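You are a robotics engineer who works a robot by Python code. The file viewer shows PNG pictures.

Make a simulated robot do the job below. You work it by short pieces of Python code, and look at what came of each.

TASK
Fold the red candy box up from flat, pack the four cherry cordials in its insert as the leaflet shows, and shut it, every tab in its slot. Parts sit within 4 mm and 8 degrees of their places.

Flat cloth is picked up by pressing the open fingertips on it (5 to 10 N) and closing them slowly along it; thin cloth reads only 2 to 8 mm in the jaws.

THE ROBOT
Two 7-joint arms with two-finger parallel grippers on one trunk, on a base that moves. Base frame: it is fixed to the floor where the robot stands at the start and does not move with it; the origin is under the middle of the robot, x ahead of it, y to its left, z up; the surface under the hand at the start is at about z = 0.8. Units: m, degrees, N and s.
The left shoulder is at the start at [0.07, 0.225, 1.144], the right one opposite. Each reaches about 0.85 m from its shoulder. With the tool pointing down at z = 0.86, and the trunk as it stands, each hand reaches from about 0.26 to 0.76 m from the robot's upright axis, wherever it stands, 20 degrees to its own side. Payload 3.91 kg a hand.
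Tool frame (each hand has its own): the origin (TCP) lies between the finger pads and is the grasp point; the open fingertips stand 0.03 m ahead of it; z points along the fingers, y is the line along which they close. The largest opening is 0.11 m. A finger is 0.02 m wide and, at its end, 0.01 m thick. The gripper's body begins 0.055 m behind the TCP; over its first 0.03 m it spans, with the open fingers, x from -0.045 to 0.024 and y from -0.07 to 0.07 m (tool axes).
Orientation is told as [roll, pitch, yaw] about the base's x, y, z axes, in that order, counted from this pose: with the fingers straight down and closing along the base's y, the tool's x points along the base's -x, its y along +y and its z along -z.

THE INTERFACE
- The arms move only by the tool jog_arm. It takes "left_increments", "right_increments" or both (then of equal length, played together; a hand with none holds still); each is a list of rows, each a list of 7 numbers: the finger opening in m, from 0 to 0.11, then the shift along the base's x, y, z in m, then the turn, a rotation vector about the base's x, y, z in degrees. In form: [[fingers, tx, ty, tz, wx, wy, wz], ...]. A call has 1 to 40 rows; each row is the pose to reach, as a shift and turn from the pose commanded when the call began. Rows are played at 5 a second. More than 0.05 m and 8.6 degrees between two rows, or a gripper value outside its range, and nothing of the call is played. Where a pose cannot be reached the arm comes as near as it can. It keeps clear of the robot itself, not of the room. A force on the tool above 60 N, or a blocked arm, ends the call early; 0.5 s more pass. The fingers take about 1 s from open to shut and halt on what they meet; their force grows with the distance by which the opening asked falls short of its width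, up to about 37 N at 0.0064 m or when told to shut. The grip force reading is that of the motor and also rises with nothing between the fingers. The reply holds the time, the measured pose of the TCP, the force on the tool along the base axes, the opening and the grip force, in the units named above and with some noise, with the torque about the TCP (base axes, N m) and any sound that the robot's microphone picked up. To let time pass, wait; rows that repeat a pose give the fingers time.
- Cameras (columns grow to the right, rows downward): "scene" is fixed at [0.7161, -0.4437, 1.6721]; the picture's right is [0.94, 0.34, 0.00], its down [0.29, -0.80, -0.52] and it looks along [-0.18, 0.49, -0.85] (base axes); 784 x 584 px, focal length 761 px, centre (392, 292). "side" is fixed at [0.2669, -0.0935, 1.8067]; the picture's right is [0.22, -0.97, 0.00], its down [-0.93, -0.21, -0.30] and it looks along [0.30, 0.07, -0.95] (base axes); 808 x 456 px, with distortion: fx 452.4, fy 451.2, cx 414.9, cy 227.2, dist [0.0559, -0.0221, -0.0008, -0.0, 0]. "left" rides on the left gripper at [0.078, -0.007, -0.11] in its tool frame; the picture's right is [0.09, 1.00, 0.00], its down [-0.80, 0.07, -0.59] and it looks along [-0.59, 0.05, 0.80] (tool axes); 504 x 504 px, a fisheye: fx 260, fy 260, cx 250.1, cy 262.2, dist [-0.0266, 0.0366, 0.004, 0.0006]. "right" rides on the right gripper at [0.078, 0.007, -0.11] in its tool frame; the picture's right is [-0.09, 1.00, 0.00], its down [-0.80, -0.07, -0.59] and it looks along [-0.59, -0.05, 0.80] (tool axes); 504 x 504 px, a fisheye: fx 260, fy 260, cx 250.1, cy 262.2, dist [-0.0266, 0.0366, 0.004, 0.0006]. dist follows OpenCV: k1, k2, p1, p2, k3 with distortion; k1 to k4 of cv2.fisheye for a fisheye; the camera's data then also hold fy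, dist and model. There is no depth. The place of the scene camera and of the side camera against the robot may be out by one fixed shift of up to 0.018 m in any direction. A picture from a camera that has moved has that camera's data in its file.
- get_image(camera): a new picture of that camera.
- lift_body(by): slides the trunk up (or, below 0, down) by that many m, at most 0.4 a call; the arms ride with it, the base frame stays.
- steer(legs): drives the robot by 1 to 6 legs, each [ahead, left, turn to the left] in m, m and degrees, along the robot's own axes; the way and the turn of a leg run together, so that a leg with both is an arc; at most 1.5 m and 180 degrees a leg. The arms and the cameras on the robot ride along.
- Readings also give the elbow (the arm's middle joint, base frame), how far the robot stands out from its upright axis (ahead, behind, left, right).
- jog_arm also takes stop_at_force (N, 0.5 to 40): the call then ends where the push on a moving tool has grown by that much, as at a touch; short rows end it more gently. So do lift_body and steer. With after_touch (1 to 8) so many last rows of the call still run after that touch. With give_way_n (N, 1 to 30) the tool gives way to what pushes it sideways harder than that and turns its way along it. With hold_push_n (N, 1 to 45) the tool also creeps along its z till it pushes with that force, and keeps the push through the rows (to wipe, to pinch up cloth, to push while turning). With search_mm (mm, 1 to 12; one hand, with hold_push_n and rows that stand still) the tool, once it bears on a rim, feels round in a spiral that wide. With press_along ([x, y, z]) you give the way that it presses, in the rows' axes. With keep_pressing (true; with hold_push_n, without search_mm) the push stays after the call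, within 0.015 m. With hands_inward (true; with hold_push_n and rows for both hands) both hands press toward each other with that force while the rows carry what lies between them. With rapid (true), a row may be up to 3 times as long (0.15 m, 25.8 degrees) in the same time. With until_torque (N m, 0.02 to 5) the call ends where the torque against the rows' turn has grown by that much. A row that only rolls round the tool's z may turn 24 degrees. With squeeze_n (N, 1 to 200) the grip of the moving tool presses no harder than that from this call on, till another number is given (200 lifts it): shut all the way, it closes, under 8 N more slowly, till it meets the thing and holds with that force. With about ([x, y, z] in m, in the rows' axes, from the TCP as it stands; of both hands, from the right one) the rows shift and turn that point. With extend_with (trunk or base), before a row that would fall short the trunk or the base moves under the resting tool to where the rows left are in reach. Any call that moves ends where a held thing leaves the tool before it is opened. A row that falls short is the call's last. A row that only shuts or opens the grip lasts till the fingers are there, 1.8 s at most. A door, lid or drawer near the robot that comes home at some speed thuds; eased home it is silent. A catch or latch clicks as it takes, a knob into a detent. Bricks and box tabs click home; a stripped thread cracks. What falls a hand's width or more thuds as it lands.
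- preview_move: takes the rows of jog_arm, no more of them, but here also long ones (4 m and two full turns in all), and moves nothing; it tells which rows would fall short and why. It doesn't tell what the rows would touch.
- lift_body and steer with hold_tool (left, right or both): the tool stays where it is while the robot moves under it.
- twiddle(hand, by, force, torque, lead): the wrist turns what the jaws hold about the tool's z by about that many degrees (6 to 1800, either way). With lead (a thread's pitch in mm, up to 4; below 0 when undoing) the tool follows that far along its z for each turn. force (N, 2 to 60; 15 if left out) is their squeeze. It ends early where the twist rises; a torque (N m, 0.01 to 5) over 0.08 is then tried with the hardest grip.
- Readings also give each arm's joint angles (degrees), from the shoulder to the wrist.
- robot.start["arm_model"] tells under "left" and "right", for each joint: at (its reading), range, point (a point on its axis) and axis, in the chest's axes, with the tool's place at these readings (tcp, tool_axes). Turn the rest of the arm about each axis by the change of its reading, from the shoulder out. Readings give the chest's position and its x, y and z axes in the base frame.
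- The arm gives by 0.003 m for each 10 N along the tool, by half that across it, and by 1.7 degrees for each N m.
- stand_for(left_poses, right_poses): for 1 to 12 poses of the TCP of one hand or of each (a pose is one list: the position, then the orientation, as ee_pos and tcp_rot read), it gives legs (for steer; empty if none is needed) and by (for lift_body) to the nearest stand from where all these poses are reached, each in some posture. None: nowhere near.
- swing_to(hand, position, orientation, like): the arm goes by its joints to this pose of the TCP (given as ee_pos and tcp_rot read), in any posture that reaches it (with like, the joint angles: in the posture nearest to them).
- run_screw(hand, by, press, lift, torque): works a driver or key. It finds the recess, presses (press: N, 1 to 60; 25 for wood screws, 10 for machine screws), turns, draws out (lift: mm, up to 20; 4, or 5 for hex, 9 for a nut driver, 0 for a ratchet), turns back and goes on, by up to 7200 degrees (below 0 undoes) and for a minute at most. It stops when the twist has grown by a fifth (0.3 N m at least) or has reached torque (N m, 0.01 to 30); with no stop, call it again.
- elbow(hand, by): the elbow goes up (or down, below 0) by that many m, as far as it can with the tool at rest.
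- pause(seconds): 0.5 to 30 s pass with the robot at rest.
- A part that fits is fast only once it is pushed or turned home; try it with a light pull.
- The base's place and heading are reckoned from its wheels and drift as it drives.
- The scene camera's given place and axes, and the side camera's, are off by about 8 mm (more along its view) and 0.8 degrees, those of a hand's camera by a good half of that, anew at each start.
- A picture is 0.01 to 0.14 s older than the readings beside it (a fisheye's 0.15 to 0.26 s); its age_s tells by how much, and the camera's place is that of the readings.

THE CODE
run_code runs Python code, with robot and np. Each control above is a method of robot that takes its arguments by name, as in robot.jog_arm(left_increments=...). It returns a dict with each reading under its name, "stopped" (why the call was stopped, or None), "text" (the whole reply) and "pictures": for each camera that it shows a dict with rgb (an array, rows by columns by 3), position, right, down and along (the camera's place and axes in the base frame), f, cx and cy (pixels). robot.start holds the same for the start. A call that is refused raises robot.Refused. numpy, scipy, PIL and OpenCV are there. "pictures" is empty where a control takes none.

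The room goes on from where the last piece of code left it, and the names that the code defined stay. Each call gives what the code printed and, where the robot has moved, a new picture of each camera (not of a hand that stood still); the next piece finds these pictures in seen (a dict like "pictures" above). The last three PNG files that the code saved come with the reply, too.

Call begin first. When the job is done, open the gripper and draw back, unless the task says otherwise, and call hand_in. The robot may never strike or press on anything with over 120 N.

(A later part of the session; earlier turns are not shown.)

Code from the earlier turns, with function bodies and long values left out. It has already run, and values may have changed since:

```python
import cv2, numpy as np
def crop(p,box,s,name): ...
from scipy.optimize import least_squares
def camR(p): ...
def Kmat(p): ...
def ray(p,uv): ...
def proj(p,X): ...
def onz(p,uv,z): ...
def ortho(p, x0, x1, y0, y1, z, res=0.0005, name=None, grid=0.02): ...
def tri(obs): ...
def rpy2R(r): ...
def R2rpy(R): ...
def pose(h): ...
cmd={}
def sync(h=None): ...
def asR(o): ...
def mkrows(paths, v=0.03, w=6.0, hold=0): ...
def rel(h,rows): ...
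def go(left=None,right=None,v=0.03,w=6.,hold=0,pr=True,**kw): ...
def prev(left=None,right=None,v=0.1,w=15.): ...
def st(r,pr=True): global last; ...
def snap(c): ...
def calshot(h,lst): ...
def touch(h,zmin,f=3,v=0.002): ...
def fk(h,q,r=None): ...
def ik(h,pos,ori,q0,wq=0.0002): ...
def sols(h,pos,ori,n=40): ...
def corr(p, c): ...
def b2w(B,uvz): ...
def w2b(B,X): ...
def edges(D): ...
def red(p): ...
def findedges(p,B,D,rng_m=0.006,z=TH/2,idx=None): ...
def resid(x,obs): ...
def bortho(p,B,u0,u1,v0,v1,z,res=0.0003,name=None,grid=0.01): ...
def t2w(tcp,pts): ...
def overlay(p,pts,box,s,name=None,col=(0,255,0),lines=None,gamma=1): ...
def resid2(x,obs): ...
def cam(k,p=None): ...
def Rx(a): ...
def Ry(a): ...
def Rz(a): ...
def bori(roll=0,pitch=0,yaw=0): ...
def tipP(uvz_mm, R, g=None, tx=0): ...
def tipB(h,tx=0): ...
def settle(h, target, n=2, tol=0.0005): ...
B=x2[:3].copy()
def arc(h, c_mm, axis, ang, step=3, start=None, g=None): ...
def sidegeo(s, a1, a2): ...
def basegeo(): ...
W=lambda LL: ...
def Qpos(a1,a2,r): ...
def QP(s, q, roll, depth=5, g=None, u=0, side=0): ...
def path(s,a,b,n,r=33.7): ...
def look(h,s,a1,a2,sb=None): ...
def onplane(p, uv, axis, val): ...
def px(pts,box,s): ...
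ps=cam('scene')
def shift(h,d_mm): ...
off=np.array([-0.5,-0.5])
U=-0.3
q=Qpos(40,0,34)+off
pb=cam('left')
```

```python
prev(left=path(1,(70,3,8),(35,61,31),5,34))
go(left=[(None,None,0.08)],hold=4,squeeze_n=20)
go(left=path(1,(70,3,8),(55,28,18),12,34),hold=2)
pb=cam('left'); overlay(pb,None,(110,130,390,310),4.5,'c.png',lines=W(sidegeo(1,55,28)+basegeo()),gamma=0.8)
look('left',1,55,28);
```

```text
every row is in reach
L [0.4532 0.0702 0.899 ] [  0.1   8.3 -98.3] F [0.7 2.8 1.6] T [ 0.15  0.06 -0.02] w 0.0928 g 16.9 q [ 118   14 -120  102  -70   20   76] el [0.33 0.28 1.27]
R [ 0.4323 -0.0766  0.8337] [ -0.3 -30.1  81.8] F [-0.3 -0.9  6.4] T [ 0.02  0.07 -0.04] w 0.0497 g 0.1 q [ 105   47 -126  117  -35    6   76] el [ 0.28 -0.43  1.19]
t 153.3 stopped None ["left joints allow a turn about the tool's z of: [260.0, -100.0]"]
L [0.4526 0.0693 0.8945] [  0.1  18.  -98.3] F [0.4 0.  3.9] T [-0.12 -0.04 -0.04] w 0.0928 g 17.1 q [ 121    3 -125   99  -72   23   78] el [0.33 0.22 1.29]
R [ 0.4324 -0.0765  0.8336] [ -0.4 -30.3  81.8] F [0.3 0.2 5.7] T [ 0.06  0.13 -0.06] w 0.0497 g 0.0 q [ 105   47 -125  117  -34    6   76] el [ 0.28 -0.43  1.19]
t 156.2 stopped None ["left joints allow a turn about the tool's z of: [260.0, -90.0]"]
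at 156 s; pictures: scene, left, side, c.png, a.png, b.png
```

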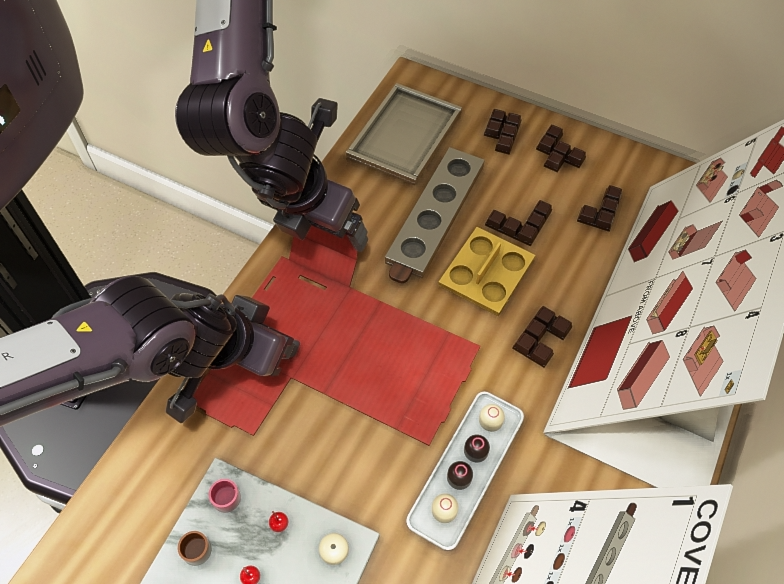

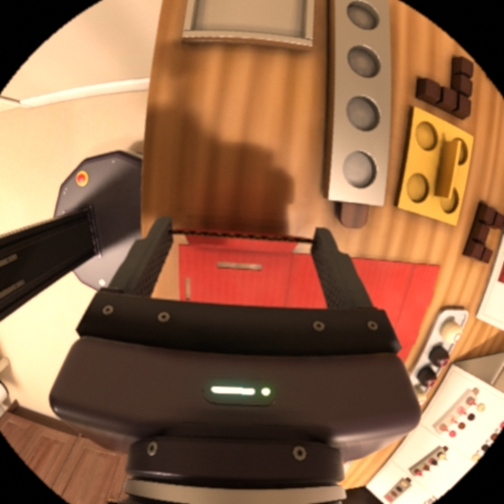

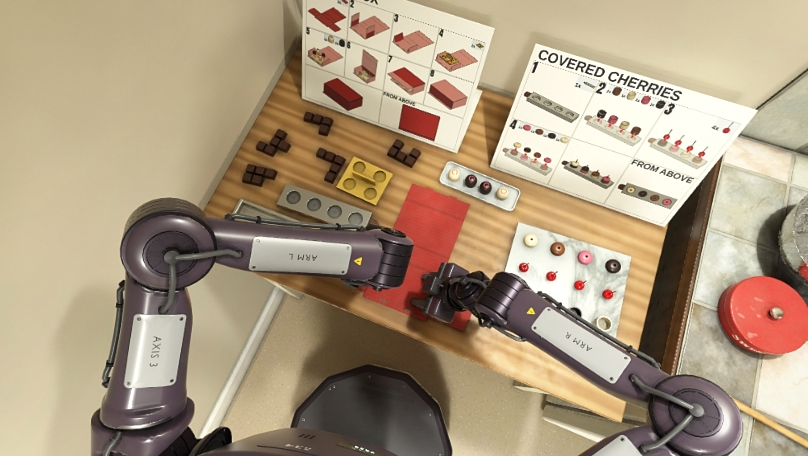

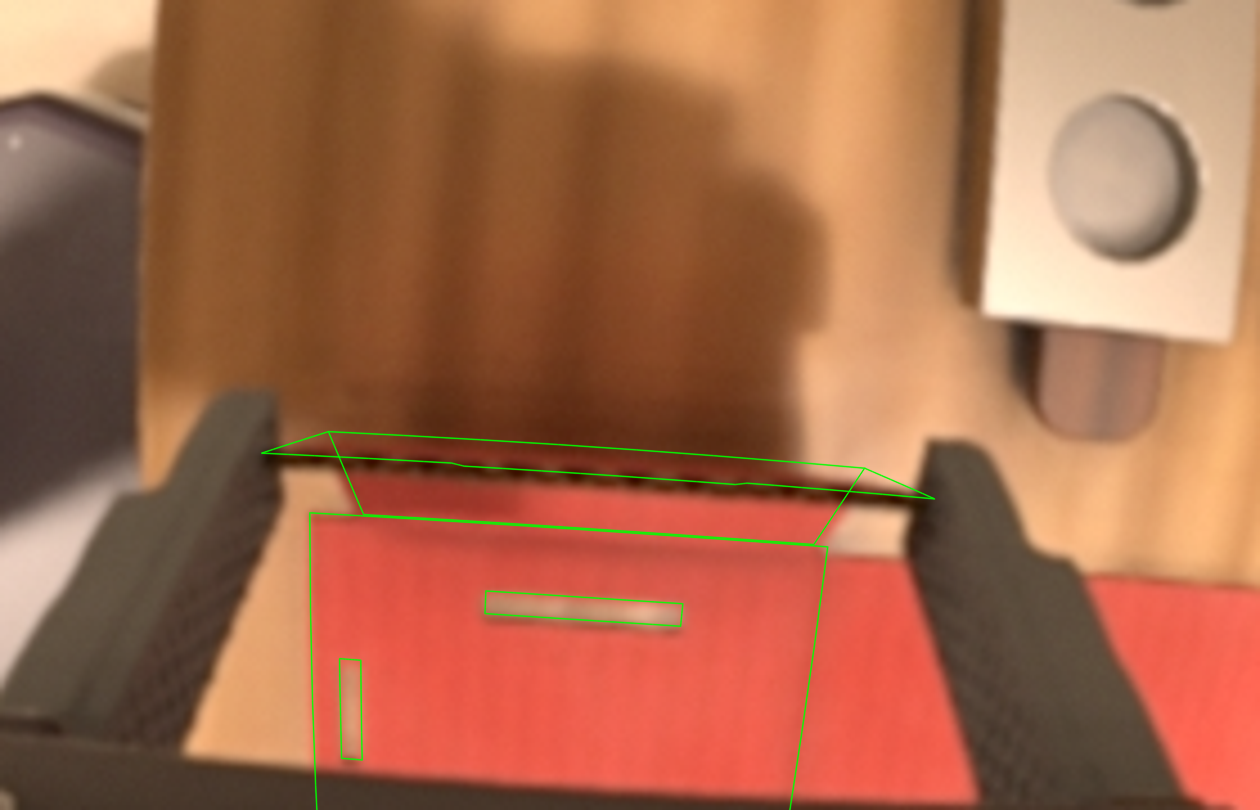

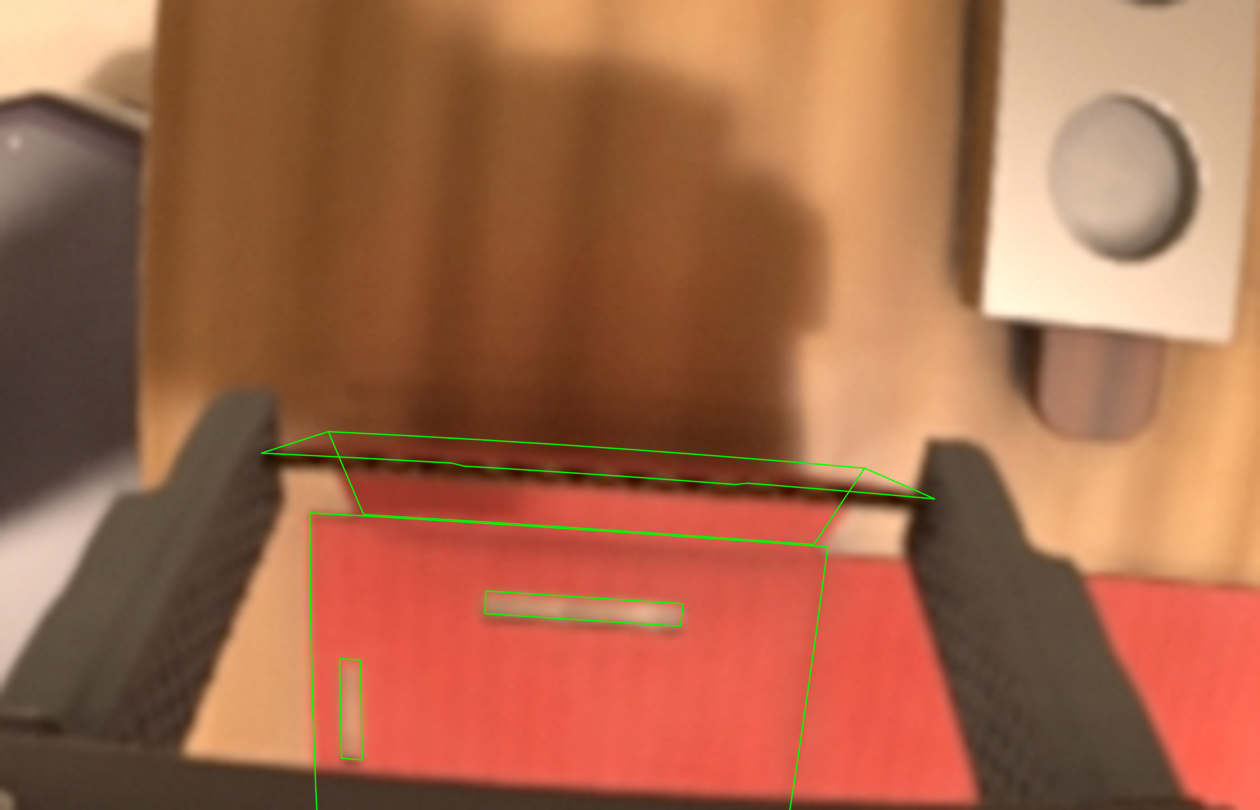

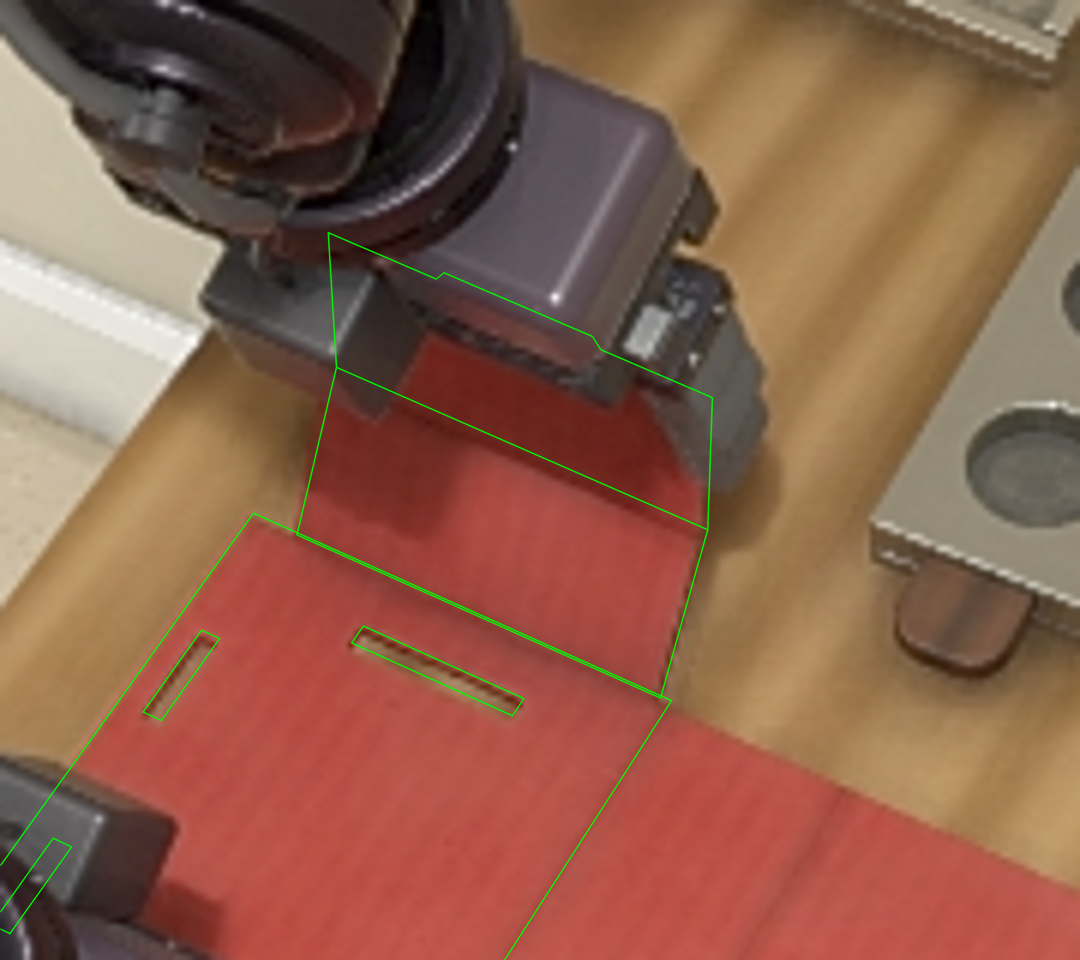

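```python
go(left=path(1,(55,28,18),(38,58,31),12,34),hold=2)
go(left=[(None,None,0.085)],hold=3,squeeze_n=12,pr=False)
go(left=path(1,(38,58,31),(70,75,28),20,34),hold=2)
look('left',1,70,75);
```

```text
L [0.4514 0.0673 0.884 ] [  0.   31.2 -98.2] F [0.  0.5 4.5] T [-0.01 -0.03 -0.03] w 0.0928 g 17.9 q [ 121  -12 -131   92  -77   27   80] el [0.33 0.15 1.28]
R [ 0.4324 -0.0764  0.8336] [ -0.4 -30.3  81.9] F [0.3 0.7 5.5] T [ 0.04  0.1  -0.04] w 0.0497 g 0.1 q [ 105   47 -125  117  -34    6   76] el [ 0.28 -0.43  1.19]
t 159.1 stopped None ["left joints allow a turn about the tool's z of: [60.0, -90.0]"]
L [0.4461 0.0253 0.8846] [  0.3  28.9 -98.1] F [1.4 1.8 6.1] T [ 0.26  0.02 -0.08] w 0.093 g 11.7 q [ 119  -16 -128   87  -78   29   80] el [0.32 0.13 1.27]
R [ 0.4324 -0.0765  0.8337] [ -0.4 -30.3  81.9] F [0.2 0.5 5.7] T [0.02 0.11 0.  ] w 0.0497 g 0.1 q [ 105   47 -125  117  -34    6   76] el [ 0.28 -0.43  1.19]
t 165.9 stopped None ["left joints allow a turn about the tool's z of: [30.0, -90.0]"]
at 166 s; pictures: scene, left, side, a.png, b.png
```

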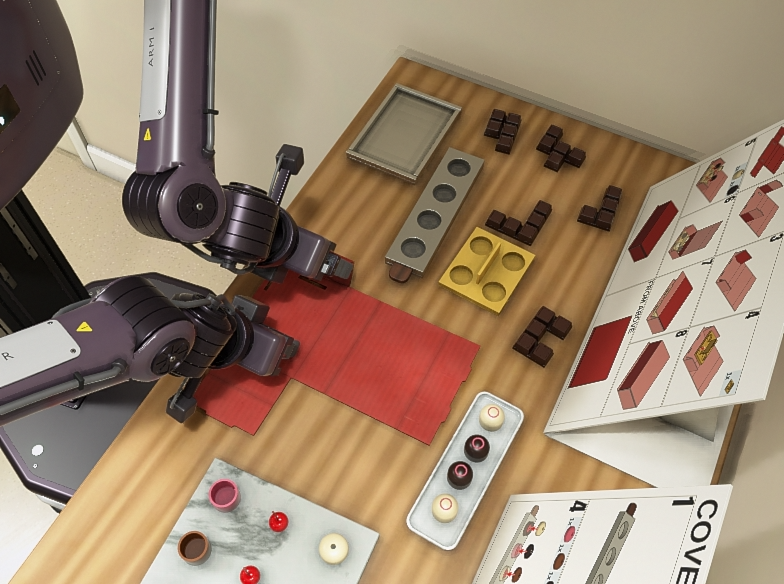

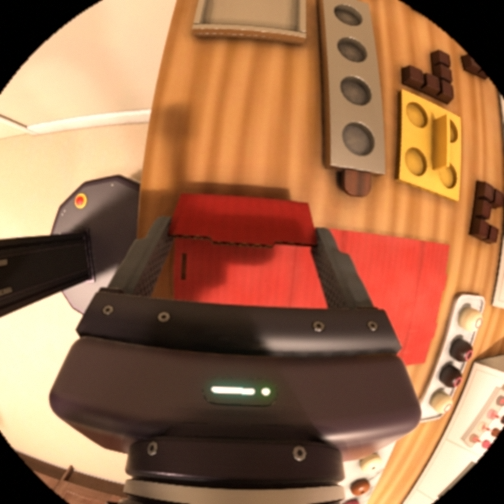

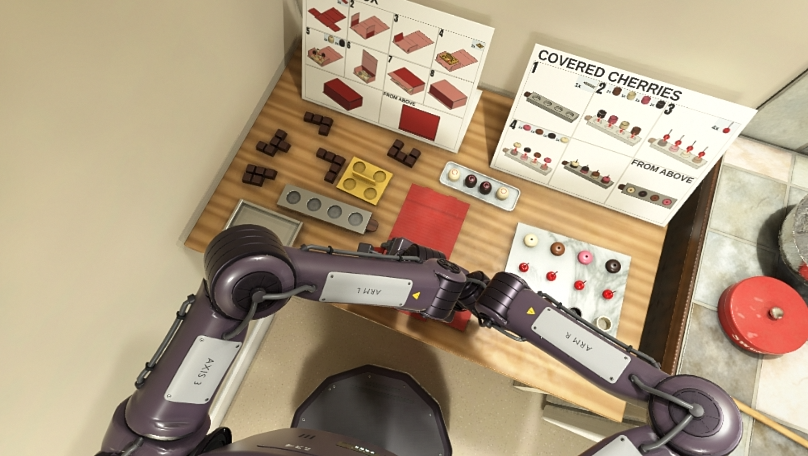

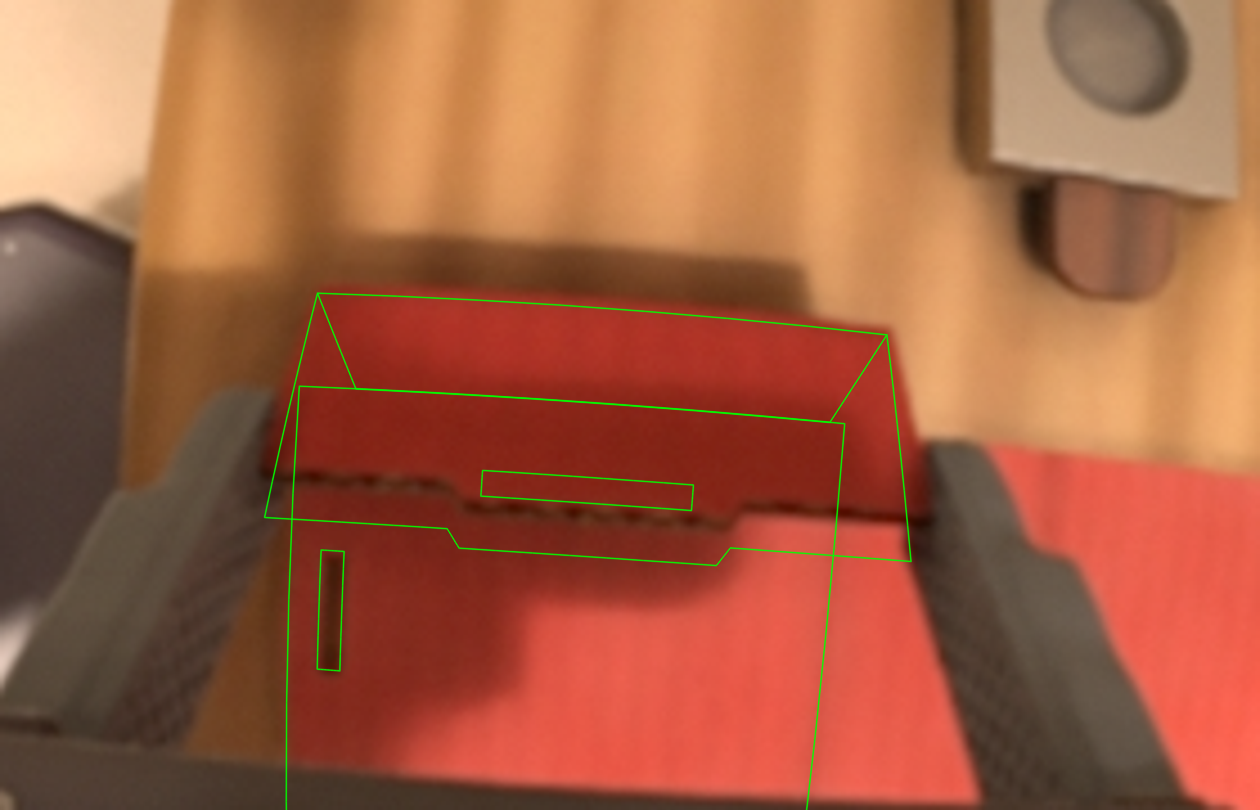

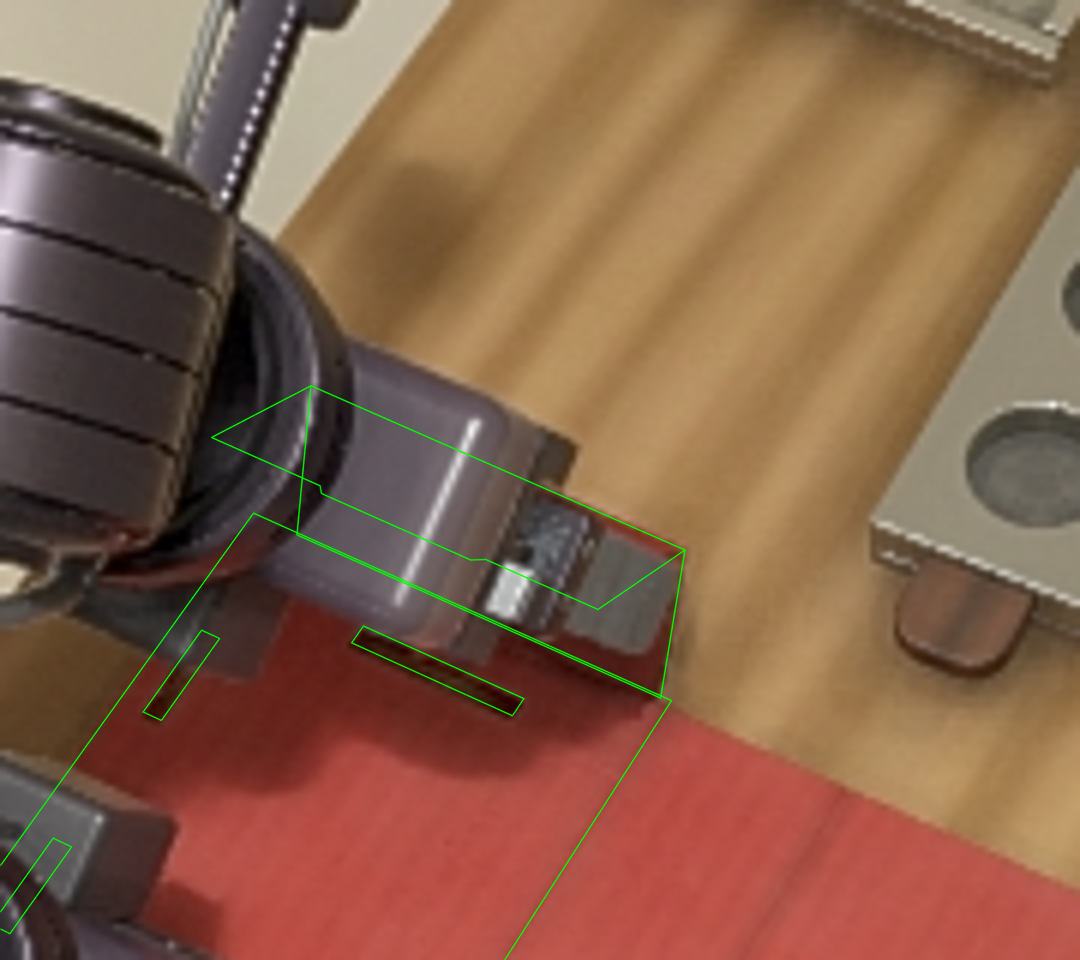

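```python
prev(left=path(1,(70,75,28),(92,112,16),5,34))
go(left=path(1,(70,75,28),(92,112,16),24,34),hold=2)
pb,ps=look('left',1,92,100);
```

```text
every row is in reach
L [0.4438 0.0114 0.8552] [  0.5  16.5 -98.2] F [1.  0.8 4.2] T [ 0.09 -0.09 -0.03] w 0.093 g 11.7 q [ 116   -7 -126   92  -68   23   84] el [0.34 0.17 1.26]
R [ 0.4323 -0.0766  0.8337] [ -0.4 -30.3  81.9] F [ 0.3 -0.2  6.2] T [ 0.06  0.09 -0.02] w 0.0497 g 0.1 q [ 105   47 -125  117  -34    6   76] el [ 0.28 -0.43  1.19]
t 171.5 stopped None ["left joints allow a turn about the tool's z of: [100.0, -90.0]"]
at 171 s; pictures: scene, left, side, a.png, b.png
```

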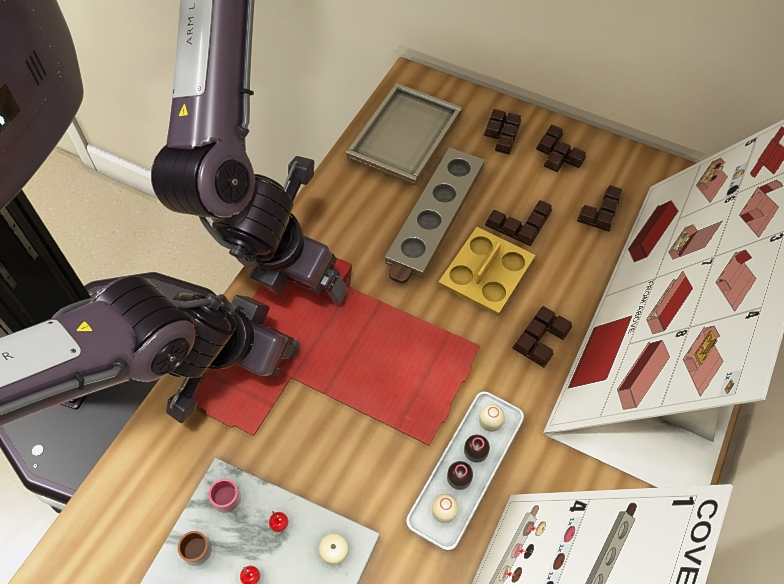

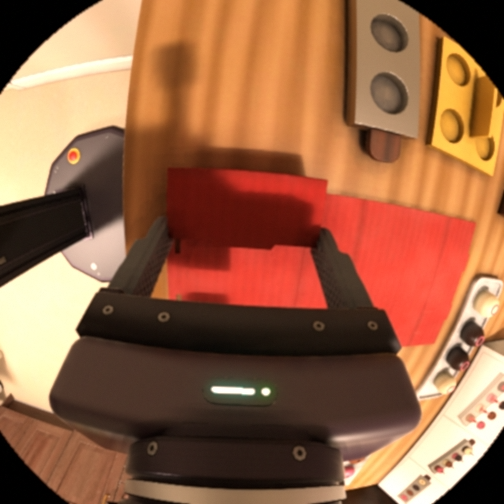

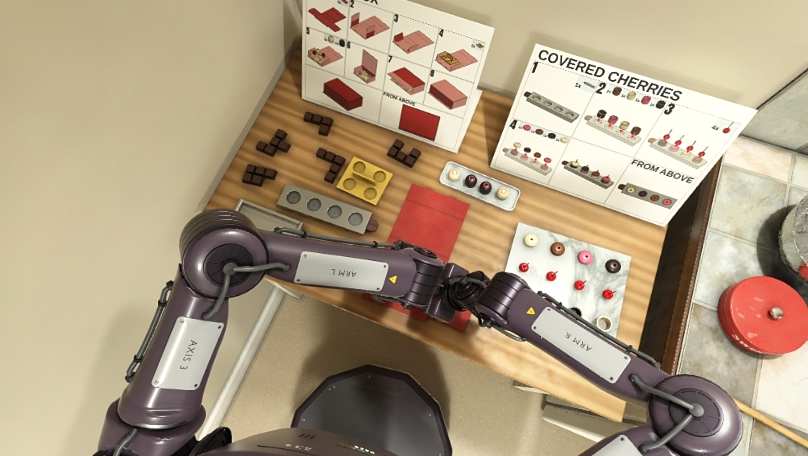

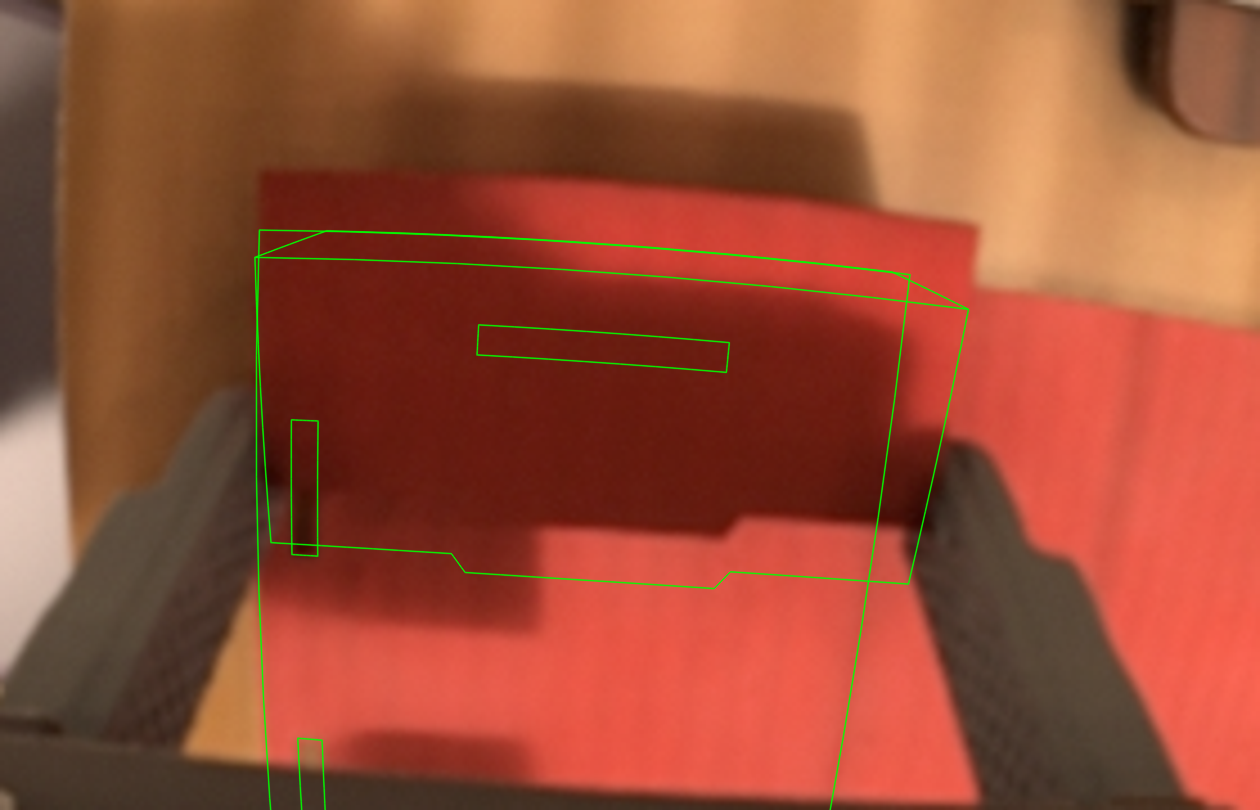

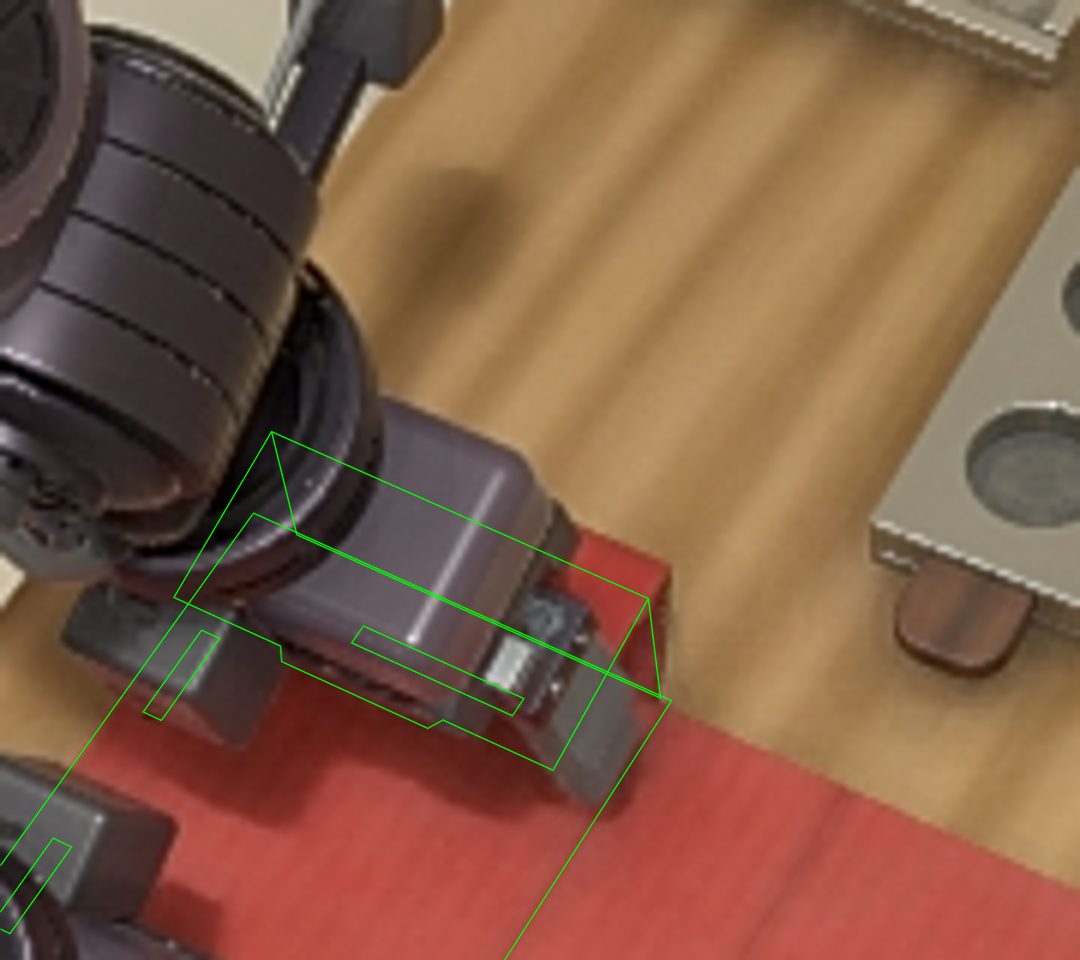

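```python
def sidept(s,a1,a2,name,u):
    r={'B':0,'E':42.7,'T':45.7}[name]; q=Qpos(a1,a2,r); return b2w(B,np.array([u,s*q[0],q[1]])/1000.)[0]
def fitside(s,ob,a0):
    f=lambda a:np.concatenate([proj(p,sidept(s,a[0],a[1],n,u))[0]-uv for p,n,u,uv in ob])
    r=least_squares(f,a0); print('angles',r.x,'res',r.fun.round(1)); return r.x
hp=lambda xy:px([xy],(110,130),4.5)[0]
a=fitside(1,[(pb,'B',-46.7,hp((260,171))),(pb,'B',46.7,hp((978,226))),(pb,'E',20,hp((738,517))),(pb,'T',18,hp((722,538))),(ps,'B',46.7,px([(670,567)],(240,170),6)[0])],[80,110])
p,R=pose('left')
for n in 'BET': print(n,np.round((sidept(1,*a,n,0)-p)@R*1000,1), Qpos(*a,{'B':0,'E':42.7,'T':45.7}[n]))
print(tipB('left'))
```

```text
angles [ 77.0291 105.4843] res [-0.1  0.6 -0.6  0.4  1.  -0.1  0.8 -0.4  0.5 -0.7]
B [43.9 -0.2 26.5] [83.4271 41.9283]
E [ 2.5 -0.2 16.2] [40.7682 40.0558]
T [-0.4 -0.2 15.5] [37.7711 39.9242]
[ 0.3 42.3 26.1]
at 171 s; pictures: none, as the robot has not moved
```

```python
go(left=[shift('left',(0,5,9))],v=0.002,hold=0,pr=False)
go(left=[(None,None,0.108)],hold=5,pr=False)
go(left=[tipP((0,62,95),bori(5,0,-90),0.108),tipP((0,62,100),bori(0,0,-90),0.05)],v=0.015,hold=4)
pb,ps=look('left',1,55,80);
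```

```text
L [0.4491 0.0393 0.9313] [  0.1   0.2 -98.2] F [0.1 0.1 0.3] T [-0.03 -0.04  0.  ] w 0.0901 g 0.1 q [ 124   15 -120  104  -62   26   79] el [0.32 0.29 1.3 ]
R [ 0.4322 -0.0766  0.8336] [ -0.2 -30.2  81.8] F [-0.7 -0.8  6.5] T [0.07 0.12 0.03] w 0.0497 g 0.0 q [ 105   47 -126  117  -35    6   76] el [ 0.28 -0.43  1.19]
t 177.2 stopped None ["left joints allow a turn about the tool's z of: [270.0, -100.0]"]
at 177 s; pictures: scene, left, side, a.png, b.png
```

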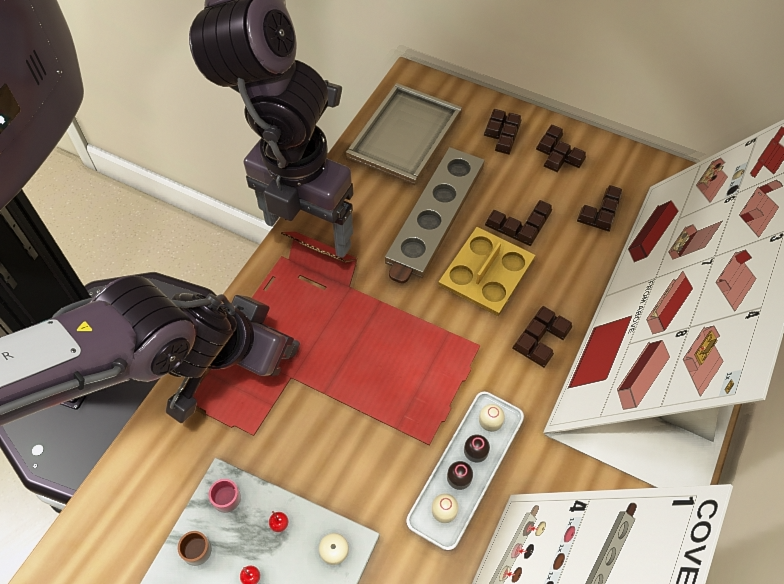

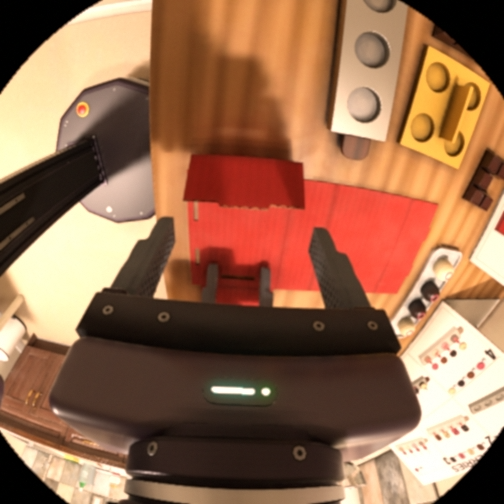

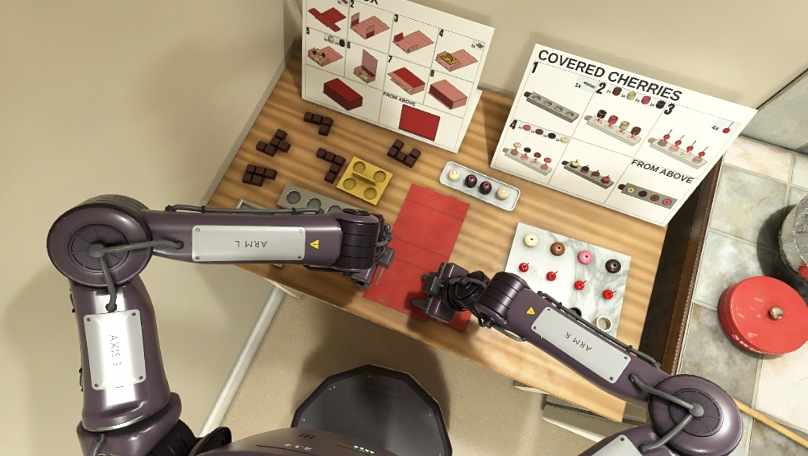

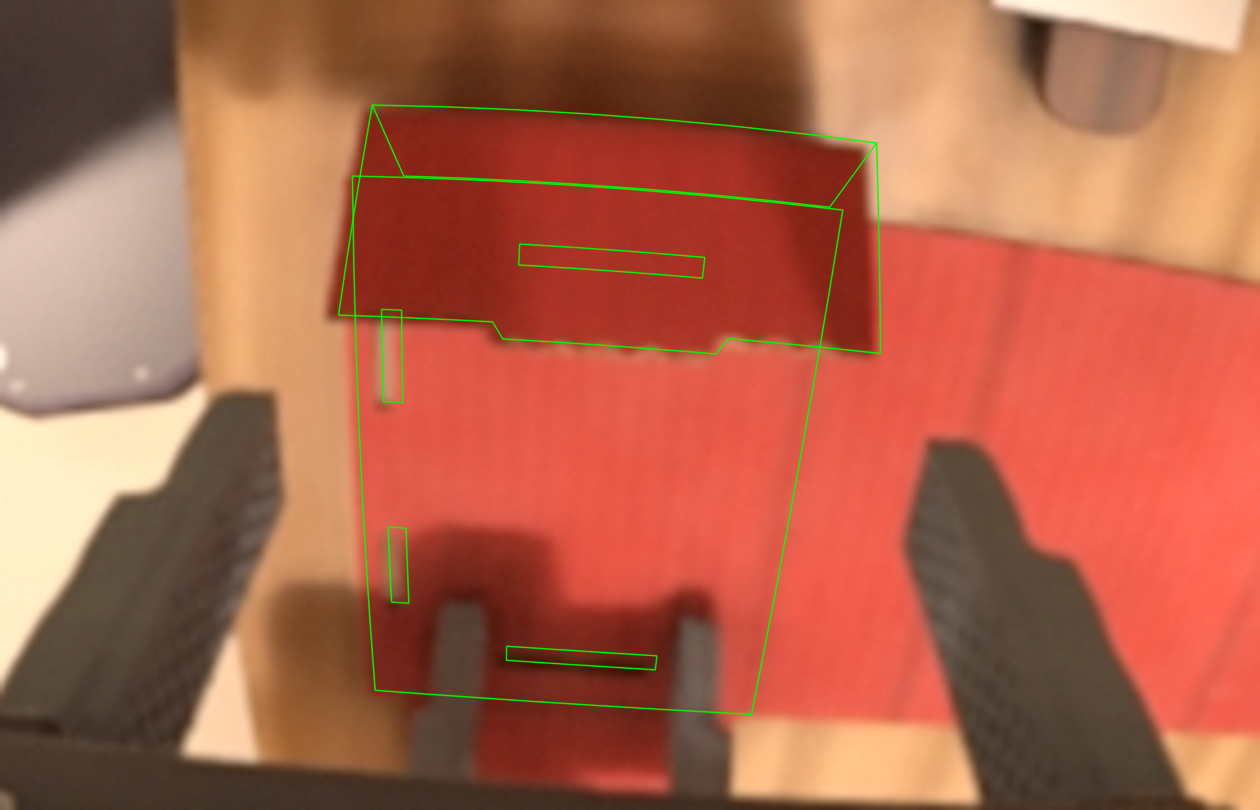

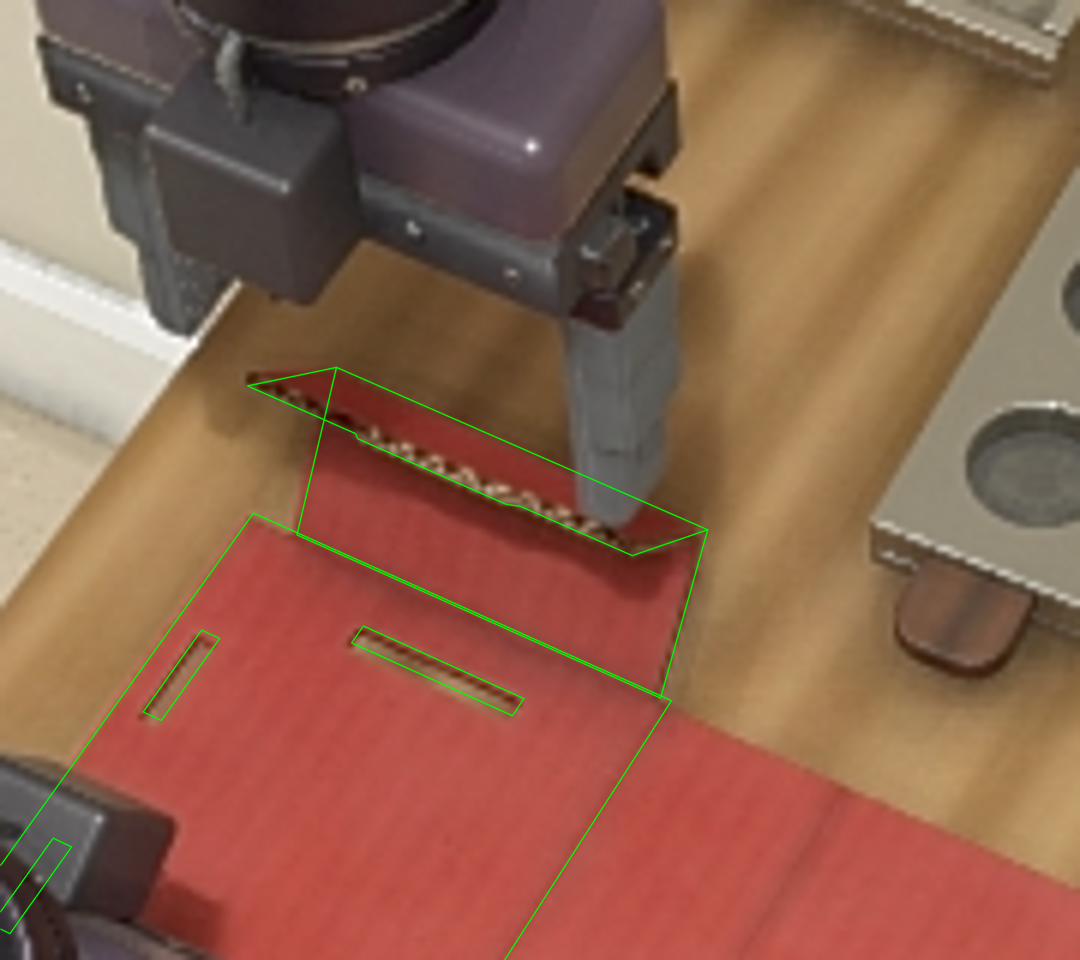

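```python
def pushE(s,a1,a2,roll=0):
    ph=np.radians(a1+a2-90); q=Qpos(a1,a2,42.7)+np.array([np.cos(ph),np.sin(ph)])+off
    return QP(s,q,roll,0,None,u=U,side=2)
def pushF(s,a1,a2,roll=0,r=34.7):
    ph=np.radians(a1+a2-90); q=Qpos(a1,a2,r)+np.array([np.cos(ph),np.sin(ph)])+off
    return QP(s,q,roll,0,None,u=U,side=10)
def seq(f,s,keys,step=3.):
    out=[]
    for a,b in zip(keys[:-1],keys[1:]):
        a=np.array(a,float); b=np.array(b,float); n=int(np.ceil(np.abs(b-a).max()/step))
        out+=[f(s,*(a+(b-a)*k/n)) for k in range(1,n+1)]
    return out
go(left=[(None,None,0.05)],hold=5,squeeze_n=200)
t=pushE(1,56,79); go(left=[(t[0]+[0,0,0.012],t[1],0.05),(t[0]+[0,0,0.002],t[1],0.05)],v=0.008,hold=1,pr=False)
go(left=seq(pushE,1,[(56,79,0),(65,100,0),(80,100,0)],2),hold=2)
pb=cam('left'); overlay(pb,None,(110,130,390,310),4.5,'c.png',lines=W(sidegeo(1,80,100)+basegeo()),gamma=0.8)
prev(left=seq(pushF,1,[(80,100,0),(118,92,-5)],8))
look('left',1,80,100);
```

```text
L [0.4489 0.0395 0.9318] [  0.    0.  -98.5] F [-0.   0.3 -0.2] T [-0.02 -0.02 -0.01] w 0.0499 g 0.0 q [ 124   15 -120  104  -63   26   78] el [0.32 0.29 1.3 ]
R [ 0.4322 -0.0766  0.8336] [ -0.2 -30.2  81.8] F [-0.4 -0.6  6.3] T [0.07 0.1  0.04] w 0.0497 g 0.0 q [ 105   47 -126  117  -35    6   76] el [ 0.28 -0.43  1.19]
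t 180.8 stopped None ["left joints allow a turn about the tool's z of: [270.0, -100.0]"]
L [0.4437 0.0131 0.8745] [  0.    0.  -98.3] F [0.2 0.7 0.9] T [ 0.02 -0.02  0.09] w 0.05 g 0.1 q [ 116    9 -122  101  -59   20   82] el [0.34 0.26 1.27]
R [ 0.4322 -0.0766  0.8336] [ -0.3 -30.2  81.8] F [-0.4 -0.4  6. ] T [0.04 0.11 0.02] w 0.0497 g 0.1 q [ 105   47 -126  117  -34    6   76] el [ 0.28 -0.43  1.19]
t 186.4 stopped None ["left joints allow a turn about the tool's z of: [270.0, -100.0]"]
every row is in reach
at 186 s; pictures: scene, left, side, c.png, a.png, b.png
```

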